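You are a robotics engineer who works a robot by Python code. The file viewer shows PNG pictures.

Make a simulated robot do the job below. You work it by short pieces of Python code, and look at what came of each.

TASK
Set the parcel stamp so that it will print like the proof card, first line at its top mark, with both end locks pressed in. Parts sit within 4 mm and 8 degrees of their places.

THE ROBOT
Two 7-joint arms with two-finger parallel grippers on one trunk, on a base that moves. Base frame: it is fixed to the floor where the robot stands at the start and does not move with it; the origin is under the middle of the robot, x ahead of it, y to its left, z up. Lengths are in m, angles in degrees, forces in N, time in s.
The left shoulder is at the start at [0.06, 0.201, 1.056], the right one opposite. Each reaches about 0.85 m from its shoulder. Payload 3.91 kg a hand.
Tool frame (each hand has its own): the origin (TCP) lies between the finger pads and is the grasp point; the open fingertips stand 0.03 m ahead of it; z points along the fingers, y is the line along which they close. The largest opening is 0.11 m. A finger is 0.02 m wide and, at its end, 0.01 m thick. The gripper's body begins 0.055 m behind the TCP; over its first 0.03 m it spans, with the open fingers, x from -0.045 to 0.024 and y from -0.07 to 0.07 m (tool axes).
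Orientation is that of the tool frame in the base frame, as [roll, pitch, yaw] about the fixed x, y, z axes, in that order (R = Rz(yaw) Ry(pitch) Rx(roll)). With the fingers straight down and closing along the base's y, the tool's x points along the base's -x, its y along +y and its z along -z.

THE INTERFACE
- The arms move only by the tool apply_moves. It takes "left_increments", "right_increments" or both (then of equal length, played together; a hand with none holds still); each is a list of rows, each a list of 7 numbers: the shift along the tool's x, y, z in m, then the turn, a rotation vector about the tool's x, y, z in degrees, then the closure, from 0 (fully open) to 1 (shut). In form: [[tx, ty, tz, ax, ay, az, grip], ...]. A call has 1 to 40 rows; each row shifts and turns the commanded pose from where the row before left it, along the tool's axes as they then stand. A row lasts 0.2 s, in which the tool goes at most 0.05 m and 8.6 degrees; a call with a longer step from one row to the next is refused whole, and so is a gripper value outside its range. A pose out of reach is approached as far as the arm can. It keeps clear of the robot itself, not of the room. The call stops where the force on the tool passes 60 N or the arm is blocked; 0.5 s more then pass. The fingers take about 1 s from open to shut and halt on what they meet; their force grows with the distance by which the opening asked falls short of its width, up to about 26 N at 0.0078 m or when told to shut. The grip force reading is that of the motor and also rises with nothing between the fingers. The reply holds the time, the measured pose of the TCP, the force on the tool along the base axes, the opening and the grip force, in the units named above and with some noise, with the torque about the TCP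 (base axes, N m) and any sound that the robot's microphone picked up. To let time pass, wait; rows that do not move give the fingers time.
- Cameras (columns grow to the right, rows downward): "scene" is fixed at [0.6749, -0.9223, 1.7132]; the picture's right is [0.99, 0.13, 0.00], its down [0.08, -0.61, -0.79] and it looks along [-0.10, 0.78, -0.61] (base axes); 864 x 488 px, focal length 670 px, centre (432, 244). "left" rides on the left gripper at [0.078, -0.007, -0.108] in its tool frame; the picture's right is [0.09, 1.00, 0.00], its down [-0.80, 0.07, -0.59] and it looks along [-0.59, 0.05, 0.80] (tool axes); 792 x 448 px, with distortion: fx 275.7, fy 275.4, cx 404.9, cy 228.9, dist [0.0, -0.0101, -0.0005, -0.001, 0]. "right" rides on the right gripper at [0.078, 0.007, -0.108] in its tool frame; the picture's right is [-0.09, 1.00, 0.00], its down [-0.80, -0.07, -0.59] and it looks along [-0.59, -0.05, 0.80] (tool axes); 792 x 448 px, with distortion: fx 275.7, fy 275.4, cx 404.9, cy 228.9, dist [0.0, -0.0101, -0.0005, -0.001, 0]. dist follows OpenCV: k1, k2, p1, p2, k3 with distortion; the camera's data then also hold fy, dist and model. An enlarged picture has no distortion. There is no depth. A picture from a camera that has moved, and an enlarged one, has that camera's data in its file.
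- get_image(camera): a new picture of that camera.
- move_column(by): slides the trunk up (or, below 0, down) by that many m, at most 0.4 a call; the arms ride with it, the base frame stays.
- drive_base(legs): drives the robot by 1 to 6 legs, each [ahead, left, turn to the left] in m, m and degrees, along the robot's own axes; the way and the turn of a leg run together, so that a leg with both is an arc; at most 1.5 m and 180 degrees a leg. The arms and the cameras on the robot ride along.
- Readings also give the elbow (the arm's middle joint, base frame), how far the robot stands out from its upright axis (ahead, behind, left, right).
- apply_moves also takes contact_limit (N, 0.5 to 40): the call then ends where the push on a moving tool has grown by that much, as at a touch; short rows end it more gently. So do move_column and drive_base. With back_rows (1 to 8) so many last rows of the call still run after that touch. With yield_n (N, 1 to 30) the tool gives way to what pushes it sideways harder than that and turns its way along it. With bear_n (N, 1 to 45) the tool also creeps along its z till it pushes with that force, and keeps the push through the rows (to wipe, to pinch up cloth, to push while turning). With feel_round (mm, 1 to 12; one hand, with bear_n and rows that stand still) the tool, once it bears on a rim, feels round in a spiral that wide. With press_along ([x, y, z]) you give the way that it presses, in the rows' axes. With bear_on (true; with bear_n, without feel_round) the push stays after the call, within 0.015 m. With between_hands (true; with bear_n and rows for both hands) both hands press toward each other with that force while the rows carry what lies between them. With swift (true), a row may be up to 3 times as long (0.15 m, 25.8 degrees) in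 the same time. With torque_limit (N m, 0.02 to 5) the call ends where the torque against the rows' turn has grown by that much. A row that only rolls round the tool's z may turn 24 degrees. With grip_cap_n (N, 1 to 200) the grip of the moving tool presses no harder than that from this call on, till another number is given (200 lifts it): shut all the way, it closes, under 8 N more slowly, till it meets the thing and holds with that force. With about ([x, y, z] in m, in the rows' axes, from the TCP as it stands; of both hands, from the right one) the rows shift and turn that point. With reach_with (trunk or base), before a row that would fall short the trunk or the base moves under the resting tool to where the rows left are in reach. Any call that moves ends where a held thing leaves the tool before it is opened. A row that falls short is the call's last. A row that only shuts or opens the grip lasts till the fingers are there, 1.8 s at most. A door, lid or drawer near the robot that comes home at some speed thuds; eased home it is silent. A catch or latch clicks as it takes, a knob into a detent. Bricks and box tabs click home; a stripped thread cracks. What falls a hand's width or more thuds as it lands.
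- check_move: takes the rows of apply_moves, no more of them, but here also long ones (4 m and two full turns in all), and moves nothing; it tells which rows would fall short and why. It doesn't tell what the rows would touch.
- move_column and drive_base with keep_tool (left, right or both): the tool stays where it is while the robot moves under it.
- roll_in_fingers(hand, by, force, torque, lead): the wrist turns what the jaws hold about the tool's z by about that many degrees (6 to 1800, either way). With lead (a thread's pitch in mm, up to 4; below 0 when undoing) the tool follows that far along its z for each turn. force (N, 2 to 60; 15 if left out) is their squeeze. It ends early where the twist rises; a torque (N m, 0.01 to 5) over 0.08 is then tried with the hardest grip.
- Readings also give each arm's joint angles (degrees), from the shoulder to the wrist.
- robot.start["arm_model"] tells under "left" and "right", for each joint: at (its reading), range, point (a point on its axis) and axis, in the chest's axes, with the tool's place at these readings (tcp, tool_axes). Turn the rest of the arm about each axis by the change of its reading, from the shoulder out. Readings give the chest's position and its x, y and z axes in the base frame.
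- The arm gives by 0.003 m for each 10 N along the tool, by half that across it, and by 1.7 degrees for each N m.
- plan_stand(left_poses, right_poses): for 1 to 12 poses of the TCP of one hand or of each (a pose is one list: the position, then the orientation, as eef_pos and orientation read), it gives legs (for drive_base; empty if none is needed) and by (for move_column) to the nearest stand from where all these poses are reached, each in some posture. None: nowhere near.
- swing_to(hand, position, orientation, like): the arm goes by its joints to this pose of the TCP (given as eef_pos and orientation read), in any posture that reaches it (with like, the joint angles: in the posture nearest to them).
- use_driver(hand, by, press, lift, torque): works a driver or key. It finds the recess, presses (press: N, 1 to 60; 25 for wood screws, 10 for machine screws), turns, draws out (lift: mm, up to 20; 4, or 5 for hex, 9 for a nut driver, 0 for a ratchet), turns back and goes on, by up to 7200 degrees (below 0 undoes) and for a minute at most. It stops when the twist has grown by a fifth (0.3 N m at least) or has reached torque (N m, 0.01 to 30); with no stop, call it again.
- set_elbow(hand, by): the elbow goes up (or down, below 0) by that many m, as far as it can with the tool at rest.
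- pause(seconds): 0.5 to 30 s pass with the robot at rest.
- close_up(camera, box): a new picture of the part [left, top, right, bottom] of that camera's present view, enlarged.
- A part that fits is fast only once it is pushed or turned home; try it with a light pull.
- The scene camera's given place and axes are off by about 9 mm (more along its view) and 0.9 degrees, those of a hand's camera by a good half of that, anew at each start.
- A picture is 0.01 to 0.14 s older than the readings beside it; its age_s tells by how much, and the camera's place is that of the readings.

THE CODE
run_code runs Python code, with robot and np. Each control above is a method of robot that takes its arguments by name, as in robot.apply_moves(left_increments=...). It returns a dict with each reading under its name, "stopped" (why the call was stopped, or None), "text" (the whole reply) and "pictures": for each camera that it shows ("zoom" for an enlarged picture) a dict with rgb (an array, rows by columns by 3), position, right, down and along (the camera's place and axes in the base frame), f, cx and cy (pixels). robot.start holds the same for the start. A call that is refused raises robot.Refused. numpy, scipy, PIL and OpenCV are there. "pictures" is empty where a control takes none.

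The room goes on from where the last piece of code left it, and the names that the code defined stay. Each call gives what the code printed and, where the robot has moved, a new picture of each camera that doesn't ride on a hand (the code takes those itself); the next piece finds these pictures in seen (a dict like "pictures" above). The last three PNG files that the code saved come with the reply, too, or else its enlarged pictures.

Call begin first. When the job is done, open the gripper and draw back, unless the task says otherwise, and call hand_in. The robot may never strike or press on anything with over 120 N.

Request:
begin()

```text
The code runs in /workdir/runs/start0.
time_s: 0.0
left_eef_pos: [0.3795, 0.2348, 1.1336]
left_orientation: [179.9, 0.0, -180.0]
left_force: [0.0, -0.6, 0.7]
left_torque: [0.01, 0.02, -0.01]
left_gripper_width: 0.11
left_grip_force: 0.0
left_joint angles: [-10.6, 3.0, 1.1, 98.1, -19.8, 83.5, 14.8]
left_elbow: [0.0765, 0.3113, 1.3731]
right_eef_pos: [0.3584, -0.1204, 1.0862]
right_orientation: [179.9, -0.1, 180.0]
right_force: [0.7, -0.1, 0.3]
right_torque: [-0.03, -0.02, 0.02]
right_gripper_width: 0.11
right_grip_force: 0.0
right_joint angles: [-23.5, 9.7, 5.0, 107.0, -19.1, 74.1, 35.5]
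right_elbow: [0.1139, -0.2964, 1.3751]
trunk travel left (down, up): [-0.5, 0.09]
robot x, y, heading: [-0.0003, -0.0002, 0.0]
stands out: [0.424, 0.287, 0.383, 0.366]
chest position: [0.0013, 0.0004, 1.0554]
chest axes: [[1.0, 0.0, -0.0012], [0.0, 1.0, -0.0002], [0.0012, 0.0002, 1.0]]
at 0 s; pictures: scene
```

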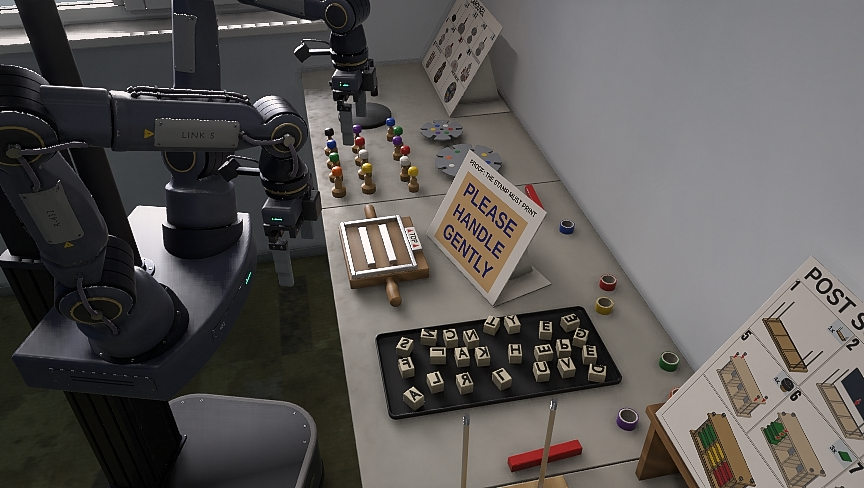

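```python
from PIL import Image
print(robot.start.keys())
def save(p,name):
    Image.fromarray(p['rgb']).save(name)
r=robot.close_up(camera='scene',box=[320,180,460,320]); save(r['pictures']['zoom'],'a.png')
print({k:v for k,v in r['pictures']['zoom'].items() if k!='rgb'}, r['pictures']['zoom']['rgb'].shape)
r=robot.close_up(camera='scene',box=[370,290,630,430]); save(r['pictures']['zoom'],'b.png')
r=robot.close_up(camera='scene',box=[410,140,570,310]); save(r['pictures']['zoom'],'c.png')
print(robot.start['arm_model'])
```

```text
dict_keys(['stopped', 'text', 'time_s', 'left_eef_pos', 'left_orientation', 'left_force', 'left_torque', 'left_gripper_width', 'left_grip_force', 'left_joint angles', 'left_elbow', 'right_eef_pos', 'right_orientation', 'right_force', 'right_torque', 'right_gripper_width', 'right_grip_force', 'right_joint angles', 'right_elbow', 'trunk travel left (down, up)', 'robot x, y, heading', 'stands out', 'chest position', 'chest axes', 'pictures', 'arm_model'])
{'position': array([ 0.6749, -0.9223,  1.7132]), 'right': array([0.9916, 0.1296, 0.    ]), 'down': array([ 0.0793, -0.6068, -0.7909]), 'along': array([-0.1025,  0.7842, -0.612 ]), 'f': 2336.8, 'cx': 578.4, 'cy': 223.1, 'age_s': 0.104} (488, 864, 3)
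{'left': {'at': [-10.58, 3.0, 1.13, 98.15, -19.82, 83.46, 14.79], 'range': [[-129.0, 129.0], [-84.0, 118.0], [-147.0, 147.0], [2.0, 152.0], [-164.0, 164.0], [-115.0, 115.0], [-172.0, 172.0]], 'point': [[0.0589, 0.146, -0.1509], [0.0587, 0.2012, 0.0003], [0.0638, 0.235, 0.0958], [0.0758, 0.3138, 0.3186], [0.1717, 0.2885, 0.3074], [0.3755, 0.2347, 0.2836], [0.3757, 0.2347, 0.2136]], 'axis': [[-0.0011, 0.3427, 0.9395], [0.1841, 0.9235, -0.3366], [-0.0504, -0.3332, -0.9415], [0.2033, 0.9195, -0.3363], [-0.9608, 0.2535, 0.1122], [0.2552, 0.9669, 0.0007], [-0.0018, -0.0002, 1.0]], 'slides': [False, False, False, False, False, False, False], 'tcp': [0.3759, 0.2347, 0.0786], 'tool_axes': [[-1.0, 0.0, -0.0018], [0.0, 1.0, 0.0002], [0.0018, 0.0002, -1.0]]}, 'right': {'at': [-23.47, 9.65, 5.04, 107.04, -19.13, 74.12, 35.53], 'range': [[-129.0, 129.0], [-84.0, 118.0], [-147.0, 147.0], [2.0, 152.0], [-164.0, 164.0], [-115.0, 115.0], [-172.0, 172.0]], 'point': [[0.0589, -0.1464, -0.1509], [0.0587, -0.2016, 0.0002], [0.0742, -0.2296, 0.0965], [0.1103, -0.2948, 0.321], [0.1885, -0.2389, 0.2939], [0.3546, -0.1203, 0.2361], [0.3547, -0.1203, 0.1661]], 'axis': [[0.0011, 0.3431, -0.9393], [-0.3987, 0.8616, 0.3142], [0.1527, -0.2755, 0.9491], [-0.4766, 0.8208, 0.3149], [0.783, 0.5592, -0.2724], [-0.5812, 0.8137, -0.0004], [0.0013, 0.0004, -1.0]], 'slides': [False, False, False, False, False, False, False], 'tcp': [0.3549, -0.1202, 0.0311], 'tool_axes': [[-1.0, -0.0001, -0.0013], [-0.0001, 1.0, 0.0004], [0.0013, 0.0004, -1.0]]}}
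at 0 s; pictures: a.png, b.png, c.png
```

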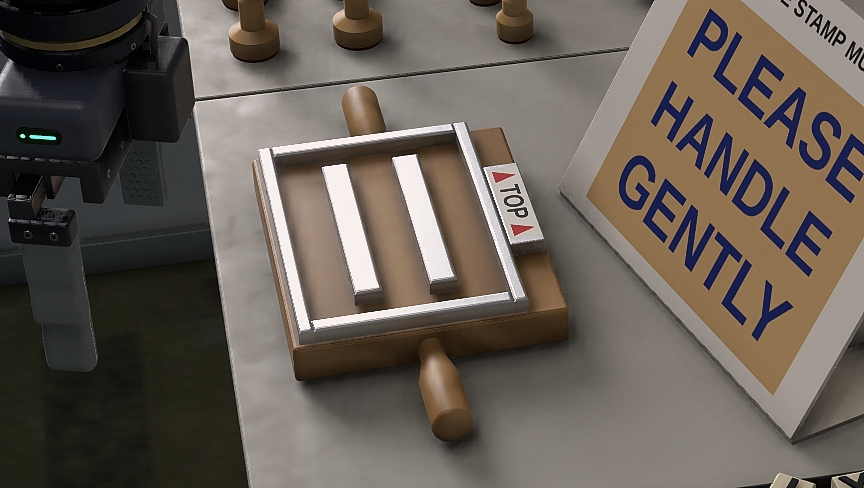

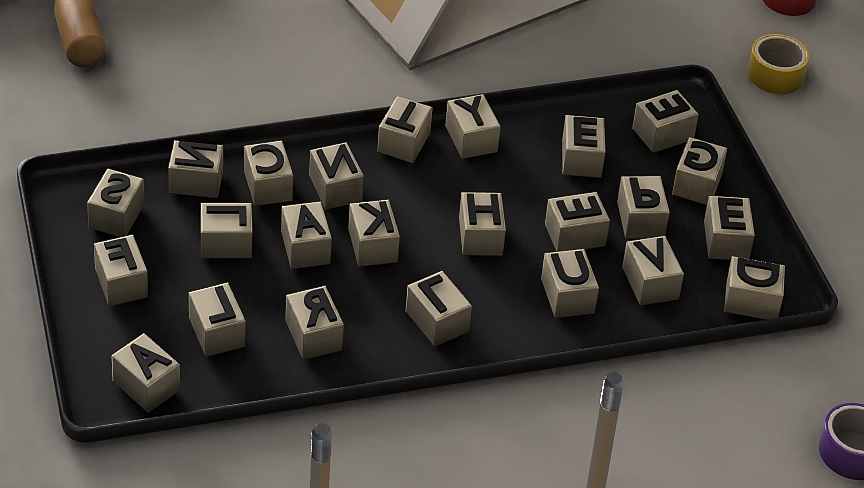

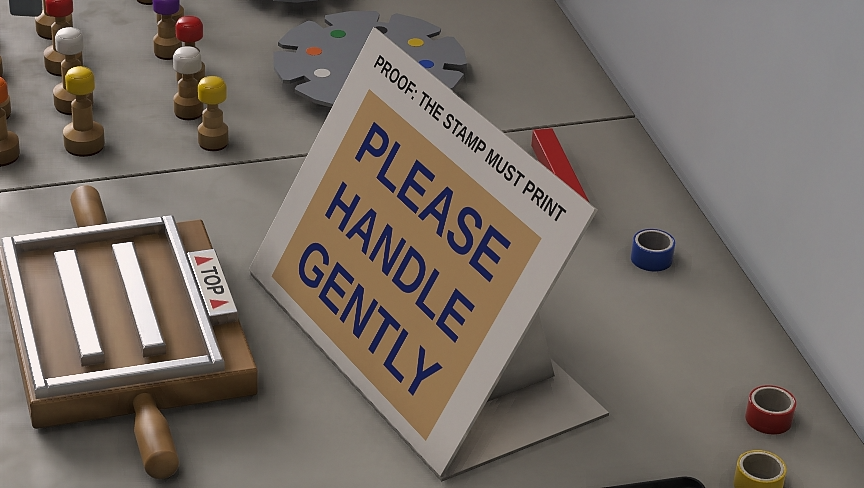

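```python
r=robot.close_up(camera='scene',box=[480,400,620,488]); save(r['pictures']['zoom'],'a.png')
r=robot.get_image(camera='left'); save(r['pictures']['left'],'b.png');pl=r['pictures']['left']
print({k:v for k,v in pl.items() if k!='rgb'})
r=robot.get_image(camera='right'); save(r['pictures']['right'],'c.png');pr=r['pictures']['right']
print({k:v for k,v in pr.items() if k!='rgb'})
print(r['text'])
```

```text
{'position': array([0.3008, 0.2291, 1.2411]), 'right': array([-8.760e-02,  9.961e-01,  6.000e-04]), 'down': array([0.8016, 0.0701, 0.5938]), 'along': array([ 0.5914,  0.0525, -0.8047]), 'f': 275.7, 'cx': 404.9, 'cy': 228.9, 'fy': 275.4, 'dist': array([ 0.    , -0.0101, -0.0005, -0.001 ,  0.    ]), 'model': 'radial', 'age_s': 0.111}
{'position': array([ 0.2808, -0.1123,  1.1952]), 'right': array([ 8.700e-02,  9.962e-01, -4.000e-04]), 'down': array([ 0.8015, -0.0697,  0.594 ]), 'along': array([ 0.5918, -0.0519, -0.8045]), 'f': 275.7, 'cx': 404.9, 'cy': 228.9, 'fy': 275.4, 'dist': array([ 0.    , -0.0101, -0.0005, -0.001 ,  0.    ]), 'model': 'radial', 'age_s': 0.105}
taken
at 0 s; pictures: a.png, b.png, c.png
```

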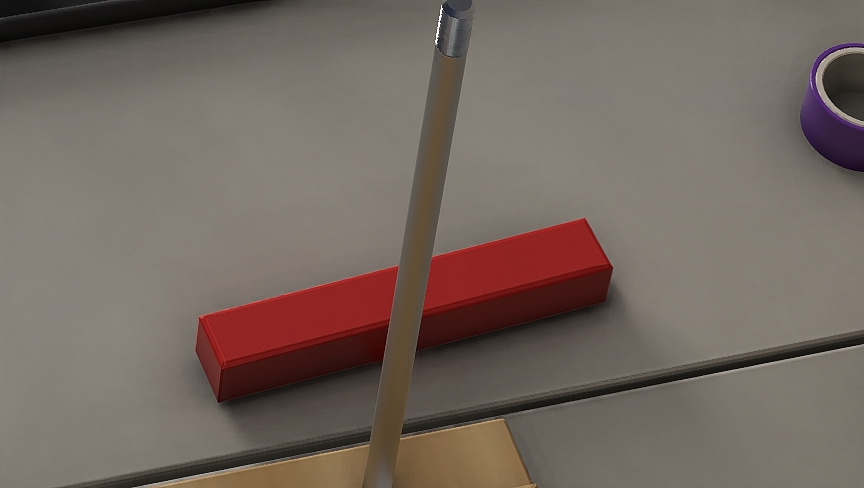

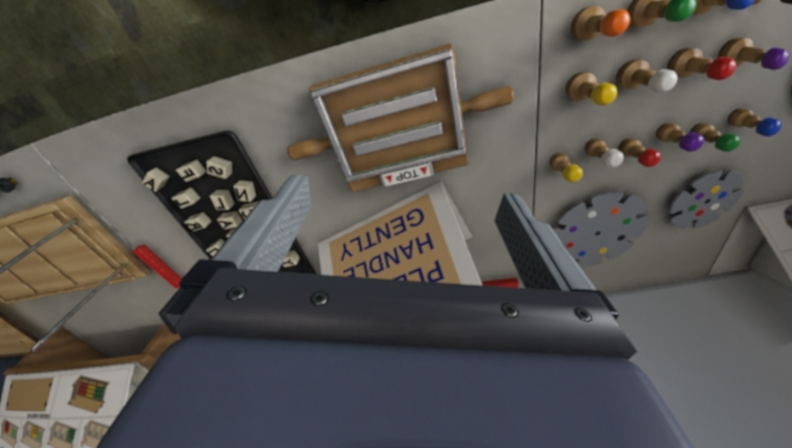

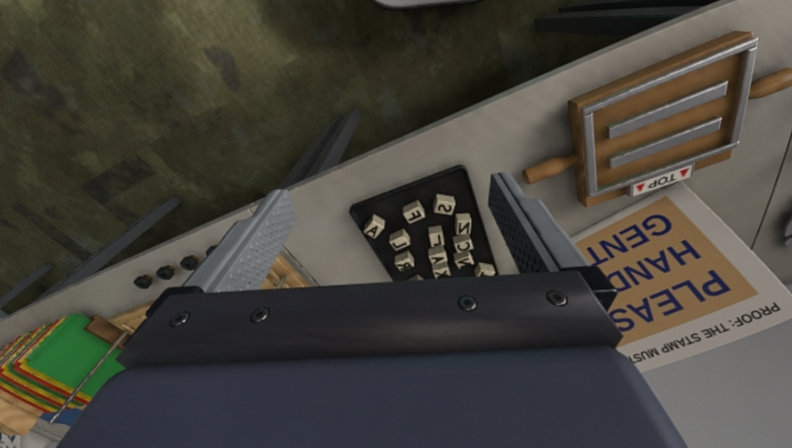

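```python
import cv2
from scipy.spatial.transform import Rotation as Rot
np.set_printoptions(precision=4,suppress=True,linewidth=150)
def camR(p): return np.array([p['right'],p['down'],p['along']]).T
def Kof(p): return np.array([[p['f'],0,p['cx']],[0,p.get('fy',p['f']),p['cy']],[0,0,1.]])
def ray(p,uv):
    uv=np.array(uv,float).reshape(-1,1,2)
    d=np.array(p.get('dist',np.zeros(5)),float)
    n=cv2.undistortPoints(uv,Kof(p),d).reshape(-1,2)
    v=np.c_[n,np.ones(len(n))]@camR(p).T
    return v/np.linalg.norm(v,axis=1,keepdims=True)
def onz(p,uv,z):
    v=ray(p,uv); o=np.array(p['position']); t=(z-o[2])/v[:,2]
    return (o+v*t[:,None]).squeeze()
def proj(p,X):
    X=np.array(X,float).reshape(-1,3)
    Xc=(X-p['position'])@camR(p)
    uv,_=cv2.projectPoints(Xc,np.zeros(3),np.zeros(3),Kof(p),np.array(p.get('dist',np.zeros(5)),float))
    return uv.reshape(-1,2)
def tri(obs):
    A=np.zeros((3,3));b=np.zeros(3)
    for p,uv in obs:
        v=ray(p,uv)[0];M=np.eye(3)-np.outer(v,v);A+=M;b+=M@p['position']
    X=np.linalg.solve(A,b)
    return X,[np.round(proj(p,X)[0]-uv,1) for p,uv in obs]
ps=robot.start['pictures']['scene']
def z2s(u,v,box,W=864,H=488):
    s=min(W/(box[2]-box[0]),H/(box[3]-box[1]))
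    return ((box[0]+box[2])/2+(u-W/2)/s,(box[1]+box[3])/2+(v-H/2)/s)
bx=[320,180,460,320]
for nm,s,l,r_ in [('near-left',(258,150),(452,52),(756,38)),('near-right',(300,338),(311,92),(582,108)),('far-right',(528,300),(347,181),(590,196)),('far-left',(465,123),(465,150),(737,146))]:
    print(nm,tri([(ps,z2s(*s,bx)),(pl,l),(pr,r_)]))
print('tray near-right',tri([(ps,(389,416)),(pl,(129,157)),(pr,(350,208))]))
print('tray near-left',tri([(ps,(377,336)),(pl,(231,131)),(pr,(465,166))]))
```

```text
near-left (array([0.3149, 0.2896, 0.8175]), [array([ 4.6, -3.3]), array([-1.3, -7.3]), array([-5.5, -2.3])])
near-right (array([0.3822, 0.1038, 0.8166]), [array([ 3.7, -2.3]), array([-1.3, -3.7]), array([-3.1, -2.3])])
far-right (array([0.5115, 0.1492, 0.8243]), [array([ 3.4, -3. ]), array([-1.6, -3. ]), array([-2.1, -2.1])])
far-left (array([0.4435, 0.3313, 0.8242]), [array([ 3.6, -4.1]), array([-2.4, -2.7]), array([-3.8, -4.3])])
tray near-right (array([ 0.5163, -0.2242,  0.7979]), [array([ 3.1, -0.4]), array([-3.5, -0.6]), array([ 1. , -2.5])])
tray near-left (array([ 0.4588, -0.0369,  0.7938]), [array([ 2.8, -1.5]), array([-1.2, -0.8]), array([-1.2, -2.7])])
at 0 s; pictures: none, as the robot has not moved
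```

```python
zt=0.785
for nm,uv in [('edge1',(303,70)),('edge2',(322,208)),('edge3',(361,487)),('tray nl',(377,336)),('tray nr',(389,416)),('tray fr',(621,381)),('tray fl',(583,308)),('bar1 a',(511,472)),('bar1 b',(581,453)),('bar2',(526,190)),('card a',(427,236)),('card b',(492,305)),('card foot',(550,284)),('wall',(514,112)),('wall2',(690,375)),('rod',(540,487))]:
    print(nm,onz(ps,uv,zt))
print('card top', tri([(ps,(547,213)),(pr,(640,368))]))
for uv in [(0,152),(250,77),(510,0)]: print(onz(pl,uv,zt))
for uv in [(0,320),(400,143),(720,0)]: print(onz(pr,uv,zt))
r=robot.close_up(camera='scene',box=[0,180,400,488]); save(r['pictures']['zoom'],'a.png')
```

```text
edge1 [-0.0414  1.1699  0.785 ]
edge2 [0.2357 0.3742 0.785 ]
edge3 [ 0.4903 -0.3537  0.785 ]
tray nl [ 0.4521 -0.0331  0.785 ]
tray nr [ 0.5089 -0.2159  0.785 ]
tray fr [ 0.9068 -0.0864  0.785 ]
tray fl [0.8483 0.0977 0.785 ]
bar1 a [ 0.7184 -0.2974  0.785 ]
bar1 b [ 0.8291 -0.2479  0.785 ]
bar2 [0.7259 0.5188 0.785 ]
card a [0.5042 0.2954 0.785 ]
card b [0.666  0.0827 0.785 ]
card foot [0.783  0.1631 0.785 ]
wall [0.6814 0.9483 0.785 ]
wall2 [ 1.0316 -0.0559  0.785 ]
rod [ 0.7637 -0.3179  0.785 ]
card top (array([0.7607, 0.219 , 0.9538]), [array([  0.6, -11.2]), array([-15.1, -10.2])])
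[ 0.5289 -0.4789  0.785 ]
[0.3804 0.0091 0.785 ]
[0.2612 0.3613 0.785 ]
[ 0.7926 -1.2452  0.785 ]
[ 0.4219 -0.1321  0.785 ]
[0.2794 0.2629 0.785 ]
at 0 s; pictures: a.png
```

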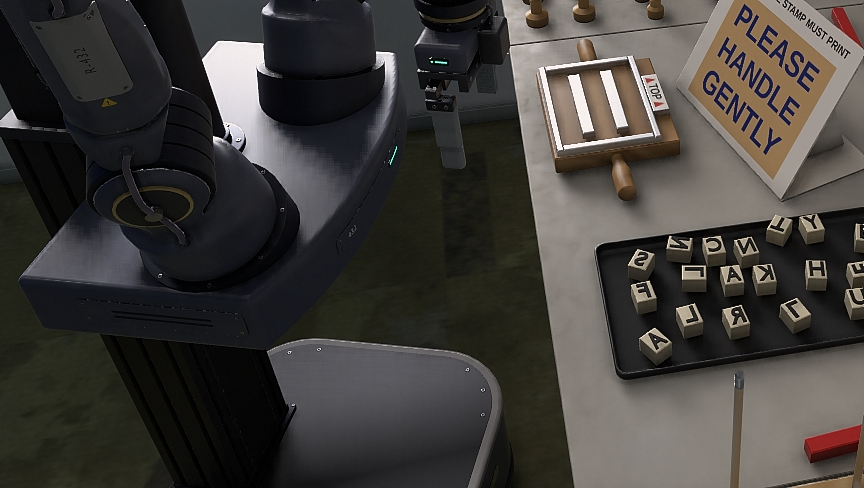

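```python
th=np.radians(19); U=np.array([np.cos(th),np.sin(th),0]); V=np.array([-np.sin(th),np.cos(th),0])
r=robot.close_up(camera='scene',box=[370,290,630,430]); pz=r['pictures']['zoom']
bl={'S':(116,188),'N1':(196,155),'C':(267,158),'N2':(335,162),'T':(405,114),'Y':(470,111),'E1':(584,131),'E2':(664,105),'G':(701,157),'L1':(226,216),'A1':(306,221),'K':(374,219),'H':(482,209),'E3':(577,208),'P':(643,192),'E4':(730,213),'F':(120,254),'L2':(216,304),'R':(313,308),'L3':(438,293),'U':(570,268),'V':(653,257),'D':(755,275),'A2':(146,359)}
B0={}
for k,uv in bl.items():
    X=onz(pz,uv,0.82);B0[k]=X;print(k,X,round(X@U,3),round(X@V,3))
for z in (0.8,0.87): print('chest',onz(ps,(252,262),z),onz(ps,(248,215),z))
for z in (0.2,0.3): print('base',onz(ps,(316,440),z),onz(ps,(270,405),z))
poses=[list(B0[k])+[180,0,180+19] for k in ['E2','D','E4','A2','S']]+[[0.37,0.28,0.83,180,0,109],[0.44,0.31,0.83,180,0,109]]
print(robot.plan_stand(right_poses=poses))
```

```text
S [ 0.5146 -0.0778  0.82  ] 0.461 -0.241
N1 [ 0.5549 -0.047   0.82  ] 0.509 -0.225
C [ 0.5945 -0.0442  0.82  ] 0.548 -0.235
N2 [ 0.6324 -0.0424  0.82  ] 0.584 -0.246
T [0.6688 0.0007 0.82  ] 0.633 -0.217
Y [0.7055 0.008  0.82  ] 0.67 -0.222
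E1 [0.77   0.0002 0.82  ] 0.728 -0.251
E2 [0.8155 0.0273 0.82  ] 0.78 -0.24
G [ 0.8347 -0.012   0.82  ] 0.785 -0.283
L1 [ 0.5771 -0.0907  0.82  ] 0.516 -0.274
A1 [ 0.6205 -0.0887  0.82  ] 0.558 -0.286
K [ 0.6569 -0.0825  0.82  ] 0.594 -0.292
H [ 0.7147 -0.0675  0.82  ] 0.654 -0.297
E3 [ 0.766 -0.06   0.82 ] 0.705 -0.306
P [ 0.8019 -0.0433  0.82  ] 0.744 -0.302
E4 [ 0.8484 -0.053   0.82  ] 0.785 -0.326
F [ 0.5245 -0.1252  0.82  ] 0.455 -0.289
L2 [ 0.5796 -0.1529  0.82  ] 0.498 -0.333
R [ 0.6299 -0.149   0.82  ] 0.547 -0.346
L3 [ 0.6938 -0.1304  0.82  ] 0.614 -0.349
U [ 0.7623 -0.104   0.82  ] 0.687 -0.347
V [ 0.8061 -0.0905  0.82  ] 0.733 -0.348
D [ 0.8591 -0.0963  0.82  ] 0.781 -0.371
A2 [ 0.5489 -0.1935  0.82  ] 0.456 -0.362
chest [0.1462 0.1349 0.8   ] [0.0773 0.3024 0.8   ]
chest [0.1867 0.0539 0.87  ] [0.1231 0.2085 0.87  ]
base [0.2247 0.1264 0.2   ] [0.0653 0.2234 0.2   ]
base [0.2544 0.0571 0.3   ] [0.1056 0.1476 0.3   ]
{'stopped': None, 'text': 'legs: [[0.15, 0.0, 0.0], [0.0, 0.0, 60.0]]\nby: -0.2', 'legs': [[0.15, 0.0, 0.0], [0.0, 0.0, 60.0]], 'by': -0.2, 'pictures': {}}
at 0 s; pictures: scene, 009_zoom.png
```

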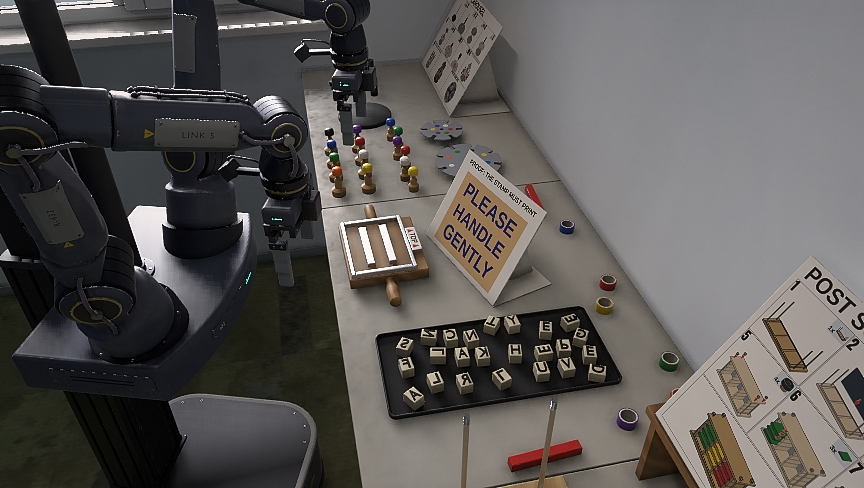

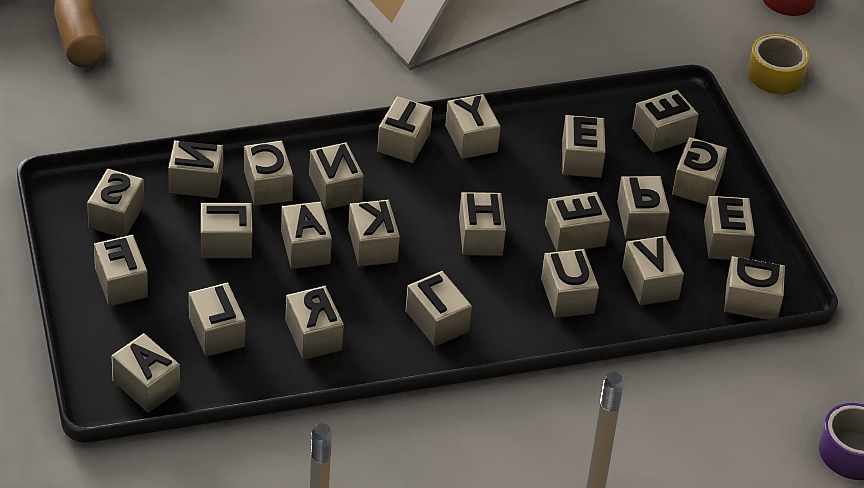

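```python
AM=robot.start['arm_model']
def fk(hand,q,allpts=False):
    m=AM[hand];R=np.eye(3);t=np.zeros(3);pts=[]
    for i in range(7):
        a=np.array(m['axis'][i]);a=a/np.linalg.norm(a);p=np.array(m['point'][i])
        pts.append(R@p+t)
        Ri=Rot.from_rotvec(a*np.radians(q[i]-m['at'][i])).as_matrix()
        t=R@(p-Ri@p)+t;R=R@Ri
    Rt=Rot.from_matrix(np.array(m['tool_axes']).T).as_matrix()
    if allpts: return np.array(pts+[R@np.array(m['tcp'])+t])
    return R@np.array(m['tcp'])+t,R@Rt
P=fk('right',AM['right']['at'],True)
print(P,np.linalg.norm(P[3]-P[1]),np.linalg.norm(P[5]-P[3]))
for q4 in [2,10,20,30,45]:
    q=list(AM['right']['at']);q[3]=q4;P=fk('right',q,True);print(q4,np.linalg.norm(P[5]-P[1]))
```

```text
[[ 0.0589 -0.1464 -0.1509]
 [ 0.0587 -0.2016  0.0002]
 [ 0.0742 -0.2296  0.0965]
 [ 0.1103 -0.2948  0.321 ]
 [ 0.1885 -0.2389  0.2939]
 [ 0.3546 -0.1203  0.2361]
 [ 0.3547 -0.1203  0.1661]
 [ 0.3549 -0.1202  0.0311]] 0.338025797832059 0.3119947916231936
2 0.6499223589758971
10 0.6475541532613522
20 0.6401674938121998
30 0.6279170966651066
45 0.6006370541984201
at 0 s; pictures: none, as the robot has not moved
```

```python
def uv_(X): return np.round([X@U,X@V,X[2]],4)
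for nm,uv in [('foot a',(355,113)),('foot a2',(335,122)),('foot b',(540,22)),('foot c',(178,202)),('foot b2',(575,5))]:
    print(nm,uv_(onz(pr,uv,0.0)))
for z in (0.1,0.2,0.3): print(z,onz(pr,(385,4),z),onz(pr,(430,6),z),onz(pr,(475,1),z))
r=robot.close_up(camera='right',box=[280,0,680,226]); save(r['pictures']['zoom'],'a.png')
r=robot.close_up(camera='scene',box=[150,330,430,488]); save(r['pictures']['zoom'],'b.png')
```

```text
foot a [ 0.4103 -0.503   0.    ]
foot a2 [ 0.4074 -0.5976  0.    ]
foot b [0.4079 0.238  0.    ]
foot c [ 0.4168 -1.5331  0.    ]
foot b2 [0.4068 0.3555 0.    ]
0.1 [ 0.2205 -0.1685  0.1   ] [ 0.2373 -0.0302  0.1   ] [0.2365 0.1083 0.1   ]
0.2 [ 0.226  -0.1634  0.2   ] [ 0.2412 -0.0377  0.2   ] [0.2406 0.0881 0.2   ]
0.3 [ 0.2315 -0.1583  0.3   ] [ 0.2452 -0.0452  0.3   ] [0.2446 0.068  0.3   ]
at 0 s; pictures: a.png, b.png
```

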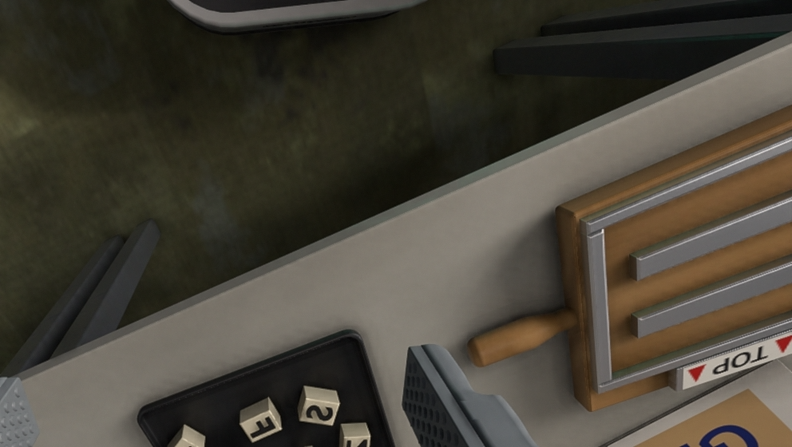

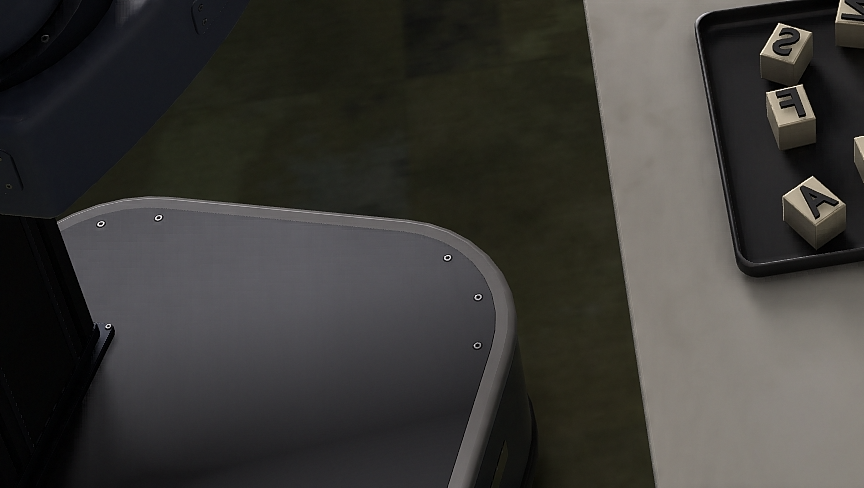

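```python
r=robot.drive_base(legs=[[0,0,19],[0.12,-0.07,0]],contact_limit=10)
print(r['text'])
for c in ('left','right'):
    save(robot.get_image(camera=c)['pictures'][c],c+'.png')
```

```text
time_s: 6.3
left_eef_pos: [0.411, 0.3236, 1.1337]
left_orientation: [-180.0, -0.2, -160.4]
left_force: [-1.5, -0.3, -0.8]
left_torque: [0.0, 0.02, -0.03]
left_gripper_width: 0.11
left_grip_force: 0.2
left_joint angles: [-10.6, 3.0, 1.1, 98.1, -19.8, 83.6, 14.8]
left_elbow: [0.1024, 0.2958, 1.3731]
right_eef_pos: [0.5104, -0.0186, 1.0852]
right_orientation: [180.0, -0.2, -160.4]
right_force: [-0.7, -0.3, 0.7]
right_torque: [0.0, -0.04, 0.03]
right_gripper_width: 0.11
right_grip_force: 0.1
right_joint angles: [-23.5, 9.7, 5.0, 107.1, -19.1, 74.1, 35.6]
right_elbow: [0.3399, -0.264, 1.3736]
trunk travel left (down, up): [-0.5, 0.09]
robot x, y, heading: [0.1355, -0.025, 19.6]
stands out: [0.424, 0.287, 0.383, 0.366]
chest position: [0.1358, -0.0251, 1.0559]
chest axes: [[0.9423, 0.3349, -0.001], [-0.3349, 0.9423, -0.0003], [0.0009, 0.0007, 1.0]]
at 6 s; pictures: scene, left.png, right.png
```

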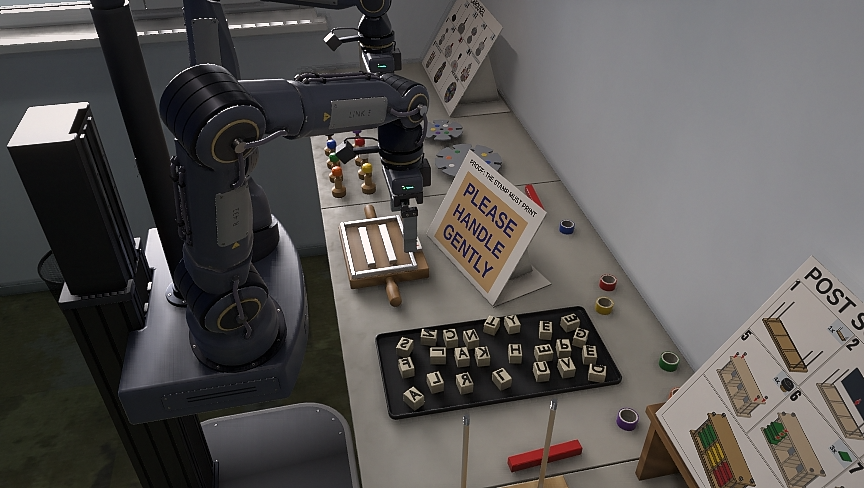

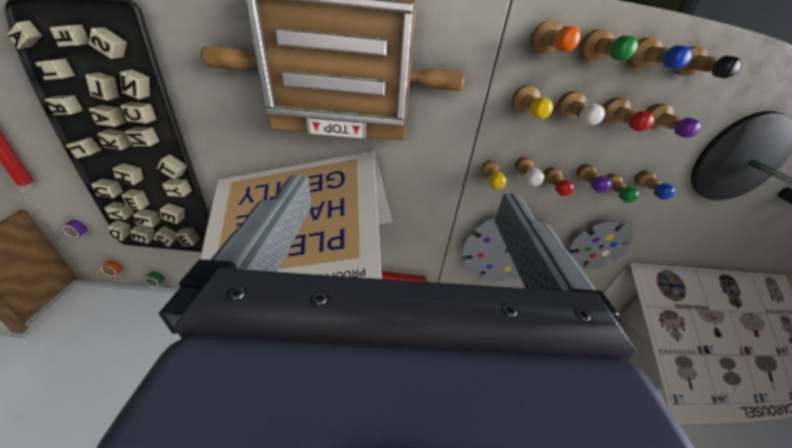

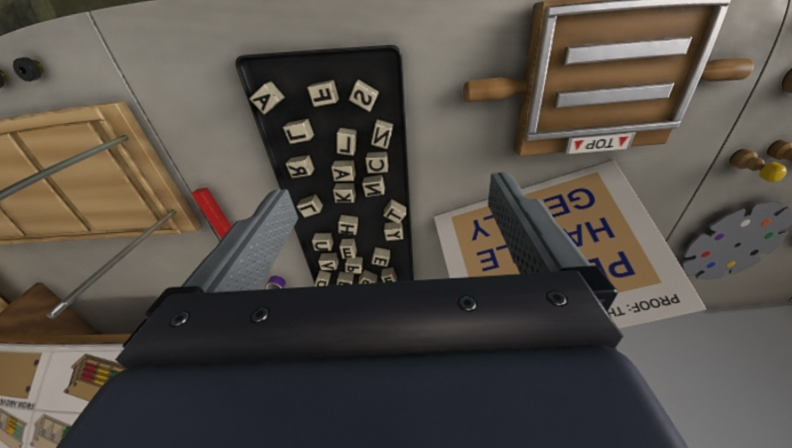

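```python
r=robot.get_image(camera='right'); pr2=r['pictures']['right']; print(r.keys())
pl2=robot.get_image(camera='left')['pictures']['left']
X,e=tri([(ps,(553,402)),(pr2,(52,316))]);print('rod top',X,uv_(X),e)
print('rod feet',uv_(onz(pr2,(172,212),0.8)),uv_(onz(pr2,(125,138),0.8)))
X,e=tri([(ps,(472,149)),(pr2,(706,311))]);print('card top left',X,uv_(X),e)
X,e=tri([(ps,(427,236)),(pr2,(613,160)),(pl2,(374,152))]);print('card bot left',X,uv_(X),e)
X,e=tri([(ps,(492,305)),(pr2,(434,215)),(pl2,(217,179))]);print('card bot right',X,uv_(X),e)
print('card top right',uv_(onz(ps,(547,213),0.95)))
X,e=tri([(ps,(812,257)),(pr2,(52,316))])
for z in (0.9,1.0,1.05,1.1): print(z,uv_(onz(ps,(812,257),z)),uv_(onz(ps,(465,417),z)))
LAST={}
def upd(r):
    for k,v in r.items():
        if k not in('pictures','text'): LAST[k]=v
    return r
def Rof(o): return Rot.from_euler('xyz',o,degrees=True).as_matrix()
def pose(hand,r=None):
    r=r or LAST
    return np.array(r[hand+'_eef_pos']),Rof(r[hand+'_orientation'])
upd(robot.pause(seconds=0.5))
A=[]
for i in range(6):
    r=upd(robot.pause(seconds=0.5));A.append(list(r['right_eef_pos'])+list(np.array(r['right_orientation'])%360)+list(r['right_force']))
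print(np.array(A))
A=[]
for i in range(4):
    p=robot.get_image(camera='right')['pictures']['right'];A.append(list(p['position'])+list(p['along']))
print(np.array(A))
```

```text
dict_keys(['stopped', 'text', 'taken', 'pictures'])
rod top [ 0.7614 -0.3414  1.0208] [ 0.6087 -0.5706  1.0208] [array([ 3. , -2.5]), array([-1.8, -4.4])]
rod feet [ 0.6247 -0.5964  0.8   ] [ 0.4971 -0.5926  0.8   ]
card top left [0.5957 0.3359 1.0055] [0.6726 0.1237 1.0055] [array([-0.3, -3.6]), array([-8.4, -4.7])]
card bot left [0.5136 0.3121 0.7843] [0.5872 0.1279 0.7843] [array([ 5. , -3.7]), array([-1.8, -4.8]), array([-0.2, -4.2])]
card bot right [0.6738 0.076  0.7969] [ 0.6618 -0.1475  0.7969] [array([ 4. , -1.7]), array([ 1.2, -3.2]), array([-2.2, -2. ])]
card top right [ 0.7784 -0.0729  0.95  ]
0.9 [ 1.26   -0.2496  0.9   ] [ 0.5122 -0.4837  0.9   ]
1.0 [ 1.1466 -0.3532  1.    ] [ 0.4908 -0.5585  1.    ]
1.05 [ 1.0899 -0.4049  1.05  ] [ 0.4801 -0.5958  1.05  ]
1.1 [ 1.0332 -0.4567  1.1   ] [ 0.4693 -0.6332  1.1   ]
[[  0.5108  -0.0186   1.085  180.     359.8    199.6      0.       0.       0.1   ]
 [  0.5108  -0.0186   1.085  180.     359.8    199.6      0.8      0.       0.8   ]
 [  0.5108  -0.0186   1.085  180.     359.8    199.6     -0.4     -0.4     -0.7   ]
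 [  0.5108  -0.0186   1.085  180.     359.8    199.6     -0.2     -0.8      0.2   ]
 [  0.5108  -0.0186   1.085  180.     359.8    199.6      0.3      0.2     -0.3   ]
 [  0.5108  -0.0186   1.085  180.     359.8    199.6      0.1      0.9      0.4   ]]
[[ 0.4385 -0.0379  1.1953  0.574   0.1467 -0.8055]
 [ 0.4385 -0.0379  1.1953  0.574   0.1467 -0.8055]
 [ 0.4385 -0.0379  1.1953  0.574   0.1467 -0.8055]
 [ 0.4385 -0.0379  1.1953  0.574   0.1467 -0.8055]]
at 10 s; pictures: scene
```

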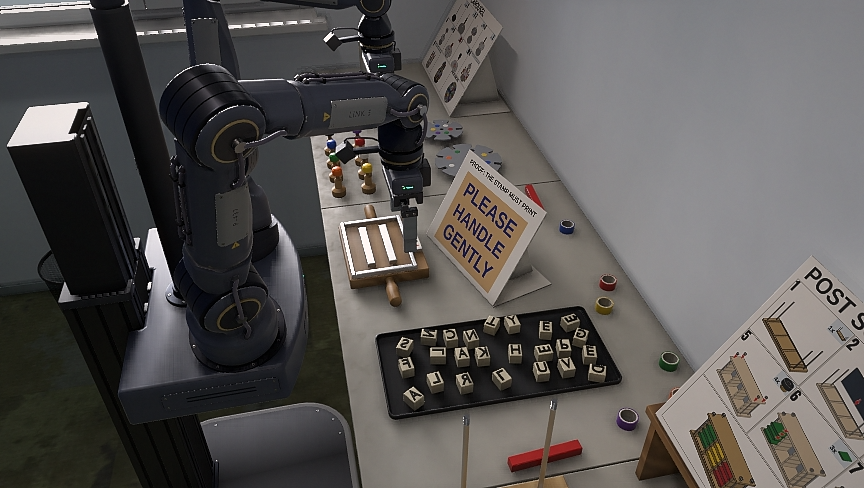

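```python
Z=np.array([0,0,1.]); RT=np.array([U,V,Z]).T   # table axes -> base
def W(u,v,z): return U*u+V*v+Z*z
R0=np.diag([-1.,1,-1])
def Rpsi(psi,tilt=0,side=0):
    # tilt>0: fingers lean toward the camera's side, so the camera looks more straight down
    return RT@Rot.from_euler('z',psi,degrees=True).as_matrix()@R0@Rot.from_euler('yx',[tilt,side],degrees=True).as_matrix()
def psi_of(R):
    y=RT.T@R[:,1]; return np.degrees(np.arctan2(-y[0],y[1]))
GR={'left':0.0,'right':0.0}
def rows_between(p0,Ra,p1,Rb,g,step=0.035,astep=7.5,n=None,rv=None):
    if rv is None: rv=Rot.from_matrix(Rb@Ra.T).as_rotvec()
    if n is None: n=int(max(1,np.ceil(np.linalg.norm(p1-p0)/step),np.ceil(np.degrees(np.linalg.norm(rv))/astep)))
    rows=[];Rc=Ra
    for i in range(n):
        d=Rc.T@(p1-p0)/n; a=np.degrees(Rc.T@rv/n)
        rows.append([*map(float,d),*map(float,a),float(g)])
        Rc=Rot.from_rotvec(rv/n).as_matrix()@Rc
    return rows
def show(hand='right'):
    p,R=pose(hand)
    print(hand,'uvz',uv_(p),'psi %.1f'%psi_of(R),'zaxis',np.round(RT.T@R[:,2],3),'F',LAST[hand+'_force'],'w',LAST[hand+'_gripper_width'],'gf',LAST[hand+'_grip_force'],'q',LAST[hand+'_joint angles'],'stop',LAST['stopped'],'t',LAST['time_s'])
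def goto(hand,p1,Rb=None,g=None,step=0.035,astep=7.5,rv=None,n=None,quiet=False,hold=0,**kw):
    p0,Ra=pose(hand)
    if Rb is None: Rb=Ra
    if g is not None: GR[hand]=g
    rows=rows_between(p0,Ra,np.array(p1),Rb,GR[hand],step,astep,n,rv)+[[0,0,0,0,0,0,float(GR[hand])]]*hold
    for i in range(0,len(rows),40):
        r=upd(robot.apply_moves(**{hand+'_increments':rows[i:i+40]},**kw))
        if r['stopped']: print('STOPPED',r['stopped']);break
    if not quiet: show(hand)
    return r
def snap(hand,box=None,name=None):
    if box is None: p=robot.get_image(camera=hand)['pictures'][hand]
    else: p=robot.close_up(camera=hand,box=[int(round(b)) for b in box])['pictures']['zoom']
    p=dict(p)
    if hand!='scene': p['tcp'],p['Rt']=pose(hand);p['hand']=hand;p['q']=LAST[hand+'_joint angles'];p['w']=LAST[hand+'_gripper_width']
    if name: save(p,name)
    return p
r=goto('right',W(0.55,-0.30,1.02),Rpsi(0,20))
print(r['text']); print(r['pictures'].keys())
p=snap('right',name='a.png')
p=snap('right',[200,0,600,226],name='b.png');print({k:v for k,v in p.items() if k!='rgb'})
```

```text
right uvz [ 0.5508 -0.2995  1.021 ] psi 0.3 zaxis [-0.339 -0.    -0.941] F [0.2, 0.7, 0.3] w 0.11 gf 0.2 q [-5.5, 27.9, -3.8, 88.3, -16.2, 85.2, 10.1] stop None t 11.5
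time_s: 11.5
left_eef_pos: [0.411, 0.3234, 1.1337]
left_orientation: [-180.0, -0.2, -160.4]
left_force: [-0.5, 0.1, -0.8]
left_torque: [-0.01, 0.0, 0.02]
left_gripper_width: 0.11
left_grip_force: 0.0
left_joint angles: [-10.6, 2.9, 1.1, 98.1, -19.8, 83.6, 14.8]
left_elbow: [0.1045, 0.294, 1.3749]
right_eef_pos: [0.6183, -0.1039, 1.021]
right_orientation: [179.9, -19.8, -160.7]
right_force: [0.2, 0.7, 0.3]
right_torque: [-0.04, 0.0, 0.01]
right_gripper_width: 0.11
right_grip_force: 0.2
right_joint angles: [-5.5, 27.9, -3.8, 88.3, -16.2, 85.2, 10.1]
right_elbow: [0.4371, -0.2259, 1.3439]
right joints allow a turn about the tool's z of: [230.0, -220.0]
trunk travel left (down, up): [-0.5, 0.09]
robot x, y, heading: [0.1353, -0.025, 19.6]
stands out: [0.552, 0.287, 0.383, 0.353]
chest position: [0.1361, -0.0252, 1.0559]
chest axes: [[0.9423, 0.3349, -0.0014], [-0.3349, 0.9423, -0.0001], [0.0013, 0.0006, 1.0]]
dict_keys([])
{'position': array([ 0.5818, -0.1092,  1.1497]), 'right': array([-0.2481,  0.9684, -0.0273]), 'down': array([0.9257, 0.2452, 0.2881]), 'along': array([ 0.2856,  0.0462, -0.9572]), 'f': 536.4, 'cx': 404.6, 'cy': 452.6, 'age_s': 0.103, 'tcp': array([ 0.6183, -0.1039,  1.021 ]), 'Rt': array([[-0.888 , -0.33  , -0.3203],
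       [-0.311 ,  0.944 , -0.1103],
       [ 0.3387,  0.0016, -0.9409]]), 'hand': 'right', 'q': [-5.5, 27.9, -3.8, 88.3, -16.2, 85.2, 10.1], 'w': 0.11}
at 12 s; pictures: scene, a.png, b.png
```

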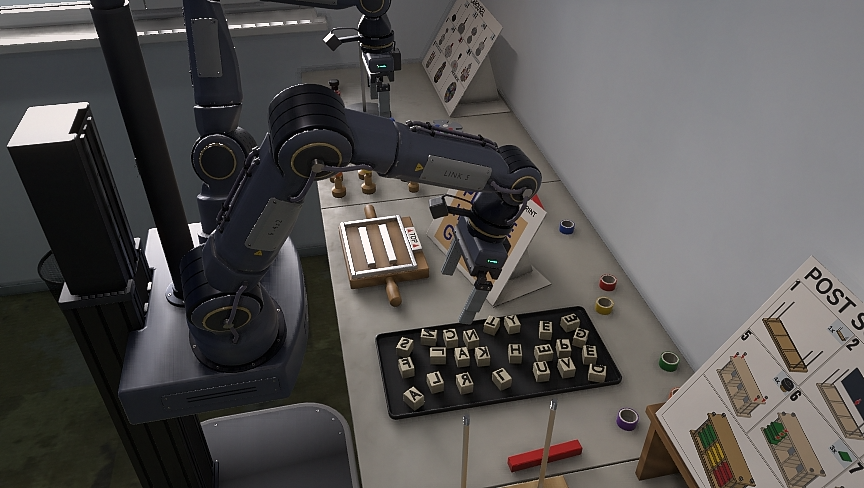

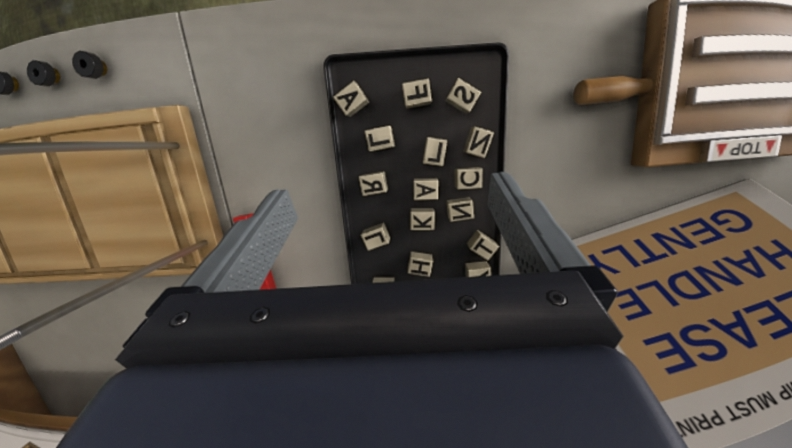

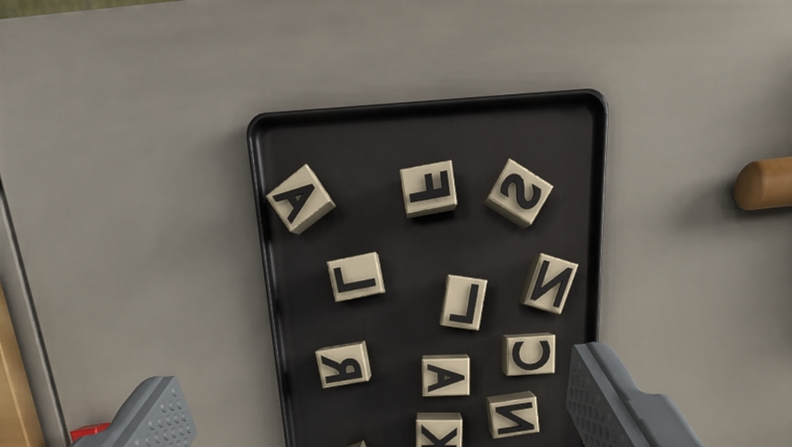

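```python
def goto_psi(hand,p1,psi,psi0,tilt=0,side=0,**kw):
    # turn through intermediate yaws so the way round is the one meant
    p0,_=pose(hand); k=int(np.ceil(abs(psi-psi0)/120)) or 1
    for i in range(1,k+1):
        r=goto(hand,p0+(p1-p0)*i/k,Rpsi(psi0+(psi-psi0)*i/k,tilt*i/k,side*i/k),**kw)
    return r
def boxat(hand,X,zoom):
    p,R=pose(hand)
    c=dict(CAM0[hand]); c['position']=p+R@c['position']
    for k in('right','down','along'): c[k]=R@c[k]
    uv=proj(c,X)[0]; w,h=396/zoom,224/zoom
    cx=np.clip(uv[0],w,792-w);cy=np.clip(uv[1],h,448-h)
    return [cx-w,cy-h,cx+w,cy+h]
CAM0={}
for h in('left','right'):
    p=snap(h);R=p['Rt']
    CAM0[h]={'position':R.T@(p['position']-p['tcp']),**{k:R.T@p[k] for k in('right','down','along')},**{k:p[k] for k in('f','fy','cx','cy','dist')}}
    print(CAM0[h])
c=W(0.52,-0.30,0.82)
CV=[];psi0=0
for psi,tilt,side,d in [(0,20,0,.16),(0,0,0,.12),(0,-12,0,.16),(0,10,20,.16),(0,10,-20,.16),(-45,0,0,.14),(-90,0,0,.12),(-90,15,0,.18),(-120,0,0,.15),(45,0,0,.14),(90,0,0,.12),(90,15,0,.18),(135,0,0,.15),(170,0,0,.13)]:
    R=Rpsi(psi,tilt,side)
    r=goto_psi('right',c-d*R[:,2],psi,psi0,tilt,side);psi0=psi
    if r['stopped']: break
    upd(robot.pause(seconds=0.5))
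    p=snap('right',boxat('right',c,2));CV.append(p)
    R=p['Rt'];print('   cam in tool',R.T@(p['position']-p['tcp']))
def sheet(ims,name,cols=3,s=0.5):
    ims=[cv2.resize(i,None,fx=s,fy=s,interpolation=cv2.INTER_AREA) if s!=1 else i for i in ims]
    while len(ims)%cols: ims.append(np.zeros_like(ims[0]))
    Image.fromarray(np.vstack([np.hstack(ims[i:i+cols]) for i in range(0,len(ims),cols)])).save(name)
sheet([p['rgb'] for p in CV],'a.png')
```

```text
{'position': array([ 0.0774, -0.0075, -0.1071]), 'right': array([ 0.086 ,  0.9963, -0.0005]), 'down': array([-0.8002,  0.0688, -0.5959]), 'along': array([-0.5936,  0.0516,  0.8031]), 'f': 275.7, 'fy': 275.4, 'cx': 404.9, 'cy': 228.9, 'dist': array([ 0.    , -0.0101, -0.0005, -0.001 ,  0.    ])}
{'position': array([ 0.0777,  0.0073, -0.1088]), 'right': array([-0.0901,  0.996 , -0.0017]), 'down': array([-0.8007, -0.0735, -0.5946]), 'along': array([-0.5922, -0.0522,  0.804 ]), 'f': 275.7, 'fy': 275.4, 'cx': 404.9, 'cy': 228.9, 'dist': array([ 0.    , -0.0101, -0.0005, -0.001 ,  0.    ])}
right uvz [ 0.5745 -0.3013  0.9715] psi -0.4 zaxis [-0.344  0.004 -0.939] F [0.0, -0.1, -0.4] w 0.11 gf 0.1 q [-3.3, 35.1, -4.5, 86.2, -16.4, 79.9, 9.5] stop None t 13.0
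   cam in tool [ 0.0774  0.0079 -0.1076]
right uvz [ 0.5191 -0.2982  0.939 ] psi -0.3 zaxis [-0.    -0.003 -1.   ] F [-0.2, -1.1, 0.0] w 0.11 gf 0.1 q [-5.4, 20.4, -6.5, 115.1, -24.8, 47.0, 17.6] stop None t 14.6
   cam in tool [ 0.0765  0.0071 -0.1086]
right uvz [ 0.4863 -0.2995  0.9751] psi 0.2 zaxis [ 0.211  0.002 -0.977] F [0.6, 0.0, -0.7] w 0.11 gf 0.1 q [-8.8, 5.5, -7.1, 127.2, -31.6, 39.5, 23.4] stop None t 15.9
   cam in tool [ 0.0773  0.0079 -0.1091]
right uvz [ 0.5475 -0.2468  0.9688] psi -0.1 zaxis [-0.171 -0.337 -0.926] F [-0.6, 0.1, 0.2] w 0.11 gf 0.0 q [-19.9, 34.2, -5.0, 98.8, -33.2, 73.5, 36.8] stop None t 18.0
   cam in tool [ 0.0759  0.0068 -0.1104]
right uvz [ 0.5495 -0.3533  0.9679] psi 0.0 zaxis [-0.174  0.339 -0.925] F [0.9, 0.5, 0.4] w 0.11 gf 0.1 q [16.3, 25.4, 0.5, 94.2, -2.9, 69.8, -14.2] stop None t 20.7
   cam in tool [ 0.0772  0.005  -0.1094]
right uvz [ 0.5183 -0.3018  0.9611] psi -45.3 zaxis [-0. -0. -1.] F [0.2, 0.1, -1.1] w 0.11 gf 0.1 q [-10.0, 17.7, -11.1, 113.8, -21.8, 50.7, 59.5] stop None t 23.0
   cam in tool [ 0.0763  0.0079 -0.1114]
right uvz [ 0.5192 -0.3008  0.9418] psi -90.1 zaxis [-0.002  0.    -1.   ] F [0.4, -0.2, -0.7] w 0.11 gf 0.0 q [-16.4, 21.2, -20.1, 114.7, -18.0, 45.9, 101.0] stop None t 25.1
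   cam in tool [ 0.0795  0.0093 -0.1081]
right uvz [ 0.5205 -0.3453  0.9947] psi -90.0 zaxis [ 0.005  0.262 -0.965] F [-0.1, -0.1, 0.1] w 0.11 gf 0.1 q [-1.9, 13.3, -17.6, 107.0, -0.6, 58.5, 75.6] stop None t 26.7
   cam in tool [ 0.0765  0.0084 -0.1095]
right uvz [ 0.5196 -0.3004  0.9691] psi -120.3 zaxis [-0.003 -0.002 -1.   ] F [0.2, -0.2, 0.6] w 0.11 gf 0.1 q [-20.8, 18.2, -23.1, 113.0, -17.1, 51.2, 130.4] stop None t 28.6
   cam in tool [ 0.0775  0.0076 -0.1091]
right uvz [ 0.5205 -0.3006  0.9643] psi -37.5 zaxis [ 0.    -0.002 -1.   ] F [-0.8, 0.0, 0.6] w 0.11 gf 0.0 q [-8.7, 17.4, -9.0, 113.4, -22.6, 51.4, 52.7] stop None t 31.9
right uvz [ 0.5199 -0.3001  0.9597] psi 45.2 zaxis [-0.001 -0.001 -1.   ] F [0.4, -0.9, 0.4] w 0.11 gf 0.1 q [2.6, 17.9, 4.2, 113.7, -27.4, 52.3, -25.6] stop None t 34.6
   cam in tool [ 0.077   0.0064 -0.1093]
right uvz [ 0.5195 -0.2994  0.9392] psi 90.2 zaxis [-0.002 -0.002 -1.   ] F [0.7, 0.5, 0.3] w 0.11 gf 0.1 q [9.2, 20.6, 10.7, 114.9, -32.0, 49.8, -66.7] stop None t 36.8
   cam in tool [ 0.078   0.0054 -0.109 ]
right uvz [ 0.5187 -0.2536  0.9943] psi 90.1 zaxis [ 0.003 -0.254 -0.967] F [-0.4, -0.2, -0.6] w 0.11 gf 0.0 q [-6.0, 21.4, 14.3, 110.9, -41.2, 68.0, -46.9] stop None t 38.3
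   cam in tool [ 0.0772  0.007  -0.1081]
right uvz [ 0.5199 -0.3     0.9694] psi 134.9 zaxis [ 0.002  0.002 -1.   ] F [0.5, 0.6, -0.3] w 0.11 gf 0.2 q [15.3, 17.7, 19.6, 112.9, -31.6, 55.9, -111.7] stop None t 40.7
   cam in tool [ 0.0793  0.0049 -0.1095]
right uvz [ 0.5219 -0.3011  0.9477] psi 169.8 zaxis [-0.005 -0.001 -1.   ] F [-1.0, 0.5, 0.4] w 0.11 gf 0.0 q [19.8, 21.0, 24.0, 113.6, -35.9, 54.3, -143.0] stop None t 42.5
   cam in tool [ 0.0789  0.006  -0.1107]
at 43 s; pictures: scene, a.png
```

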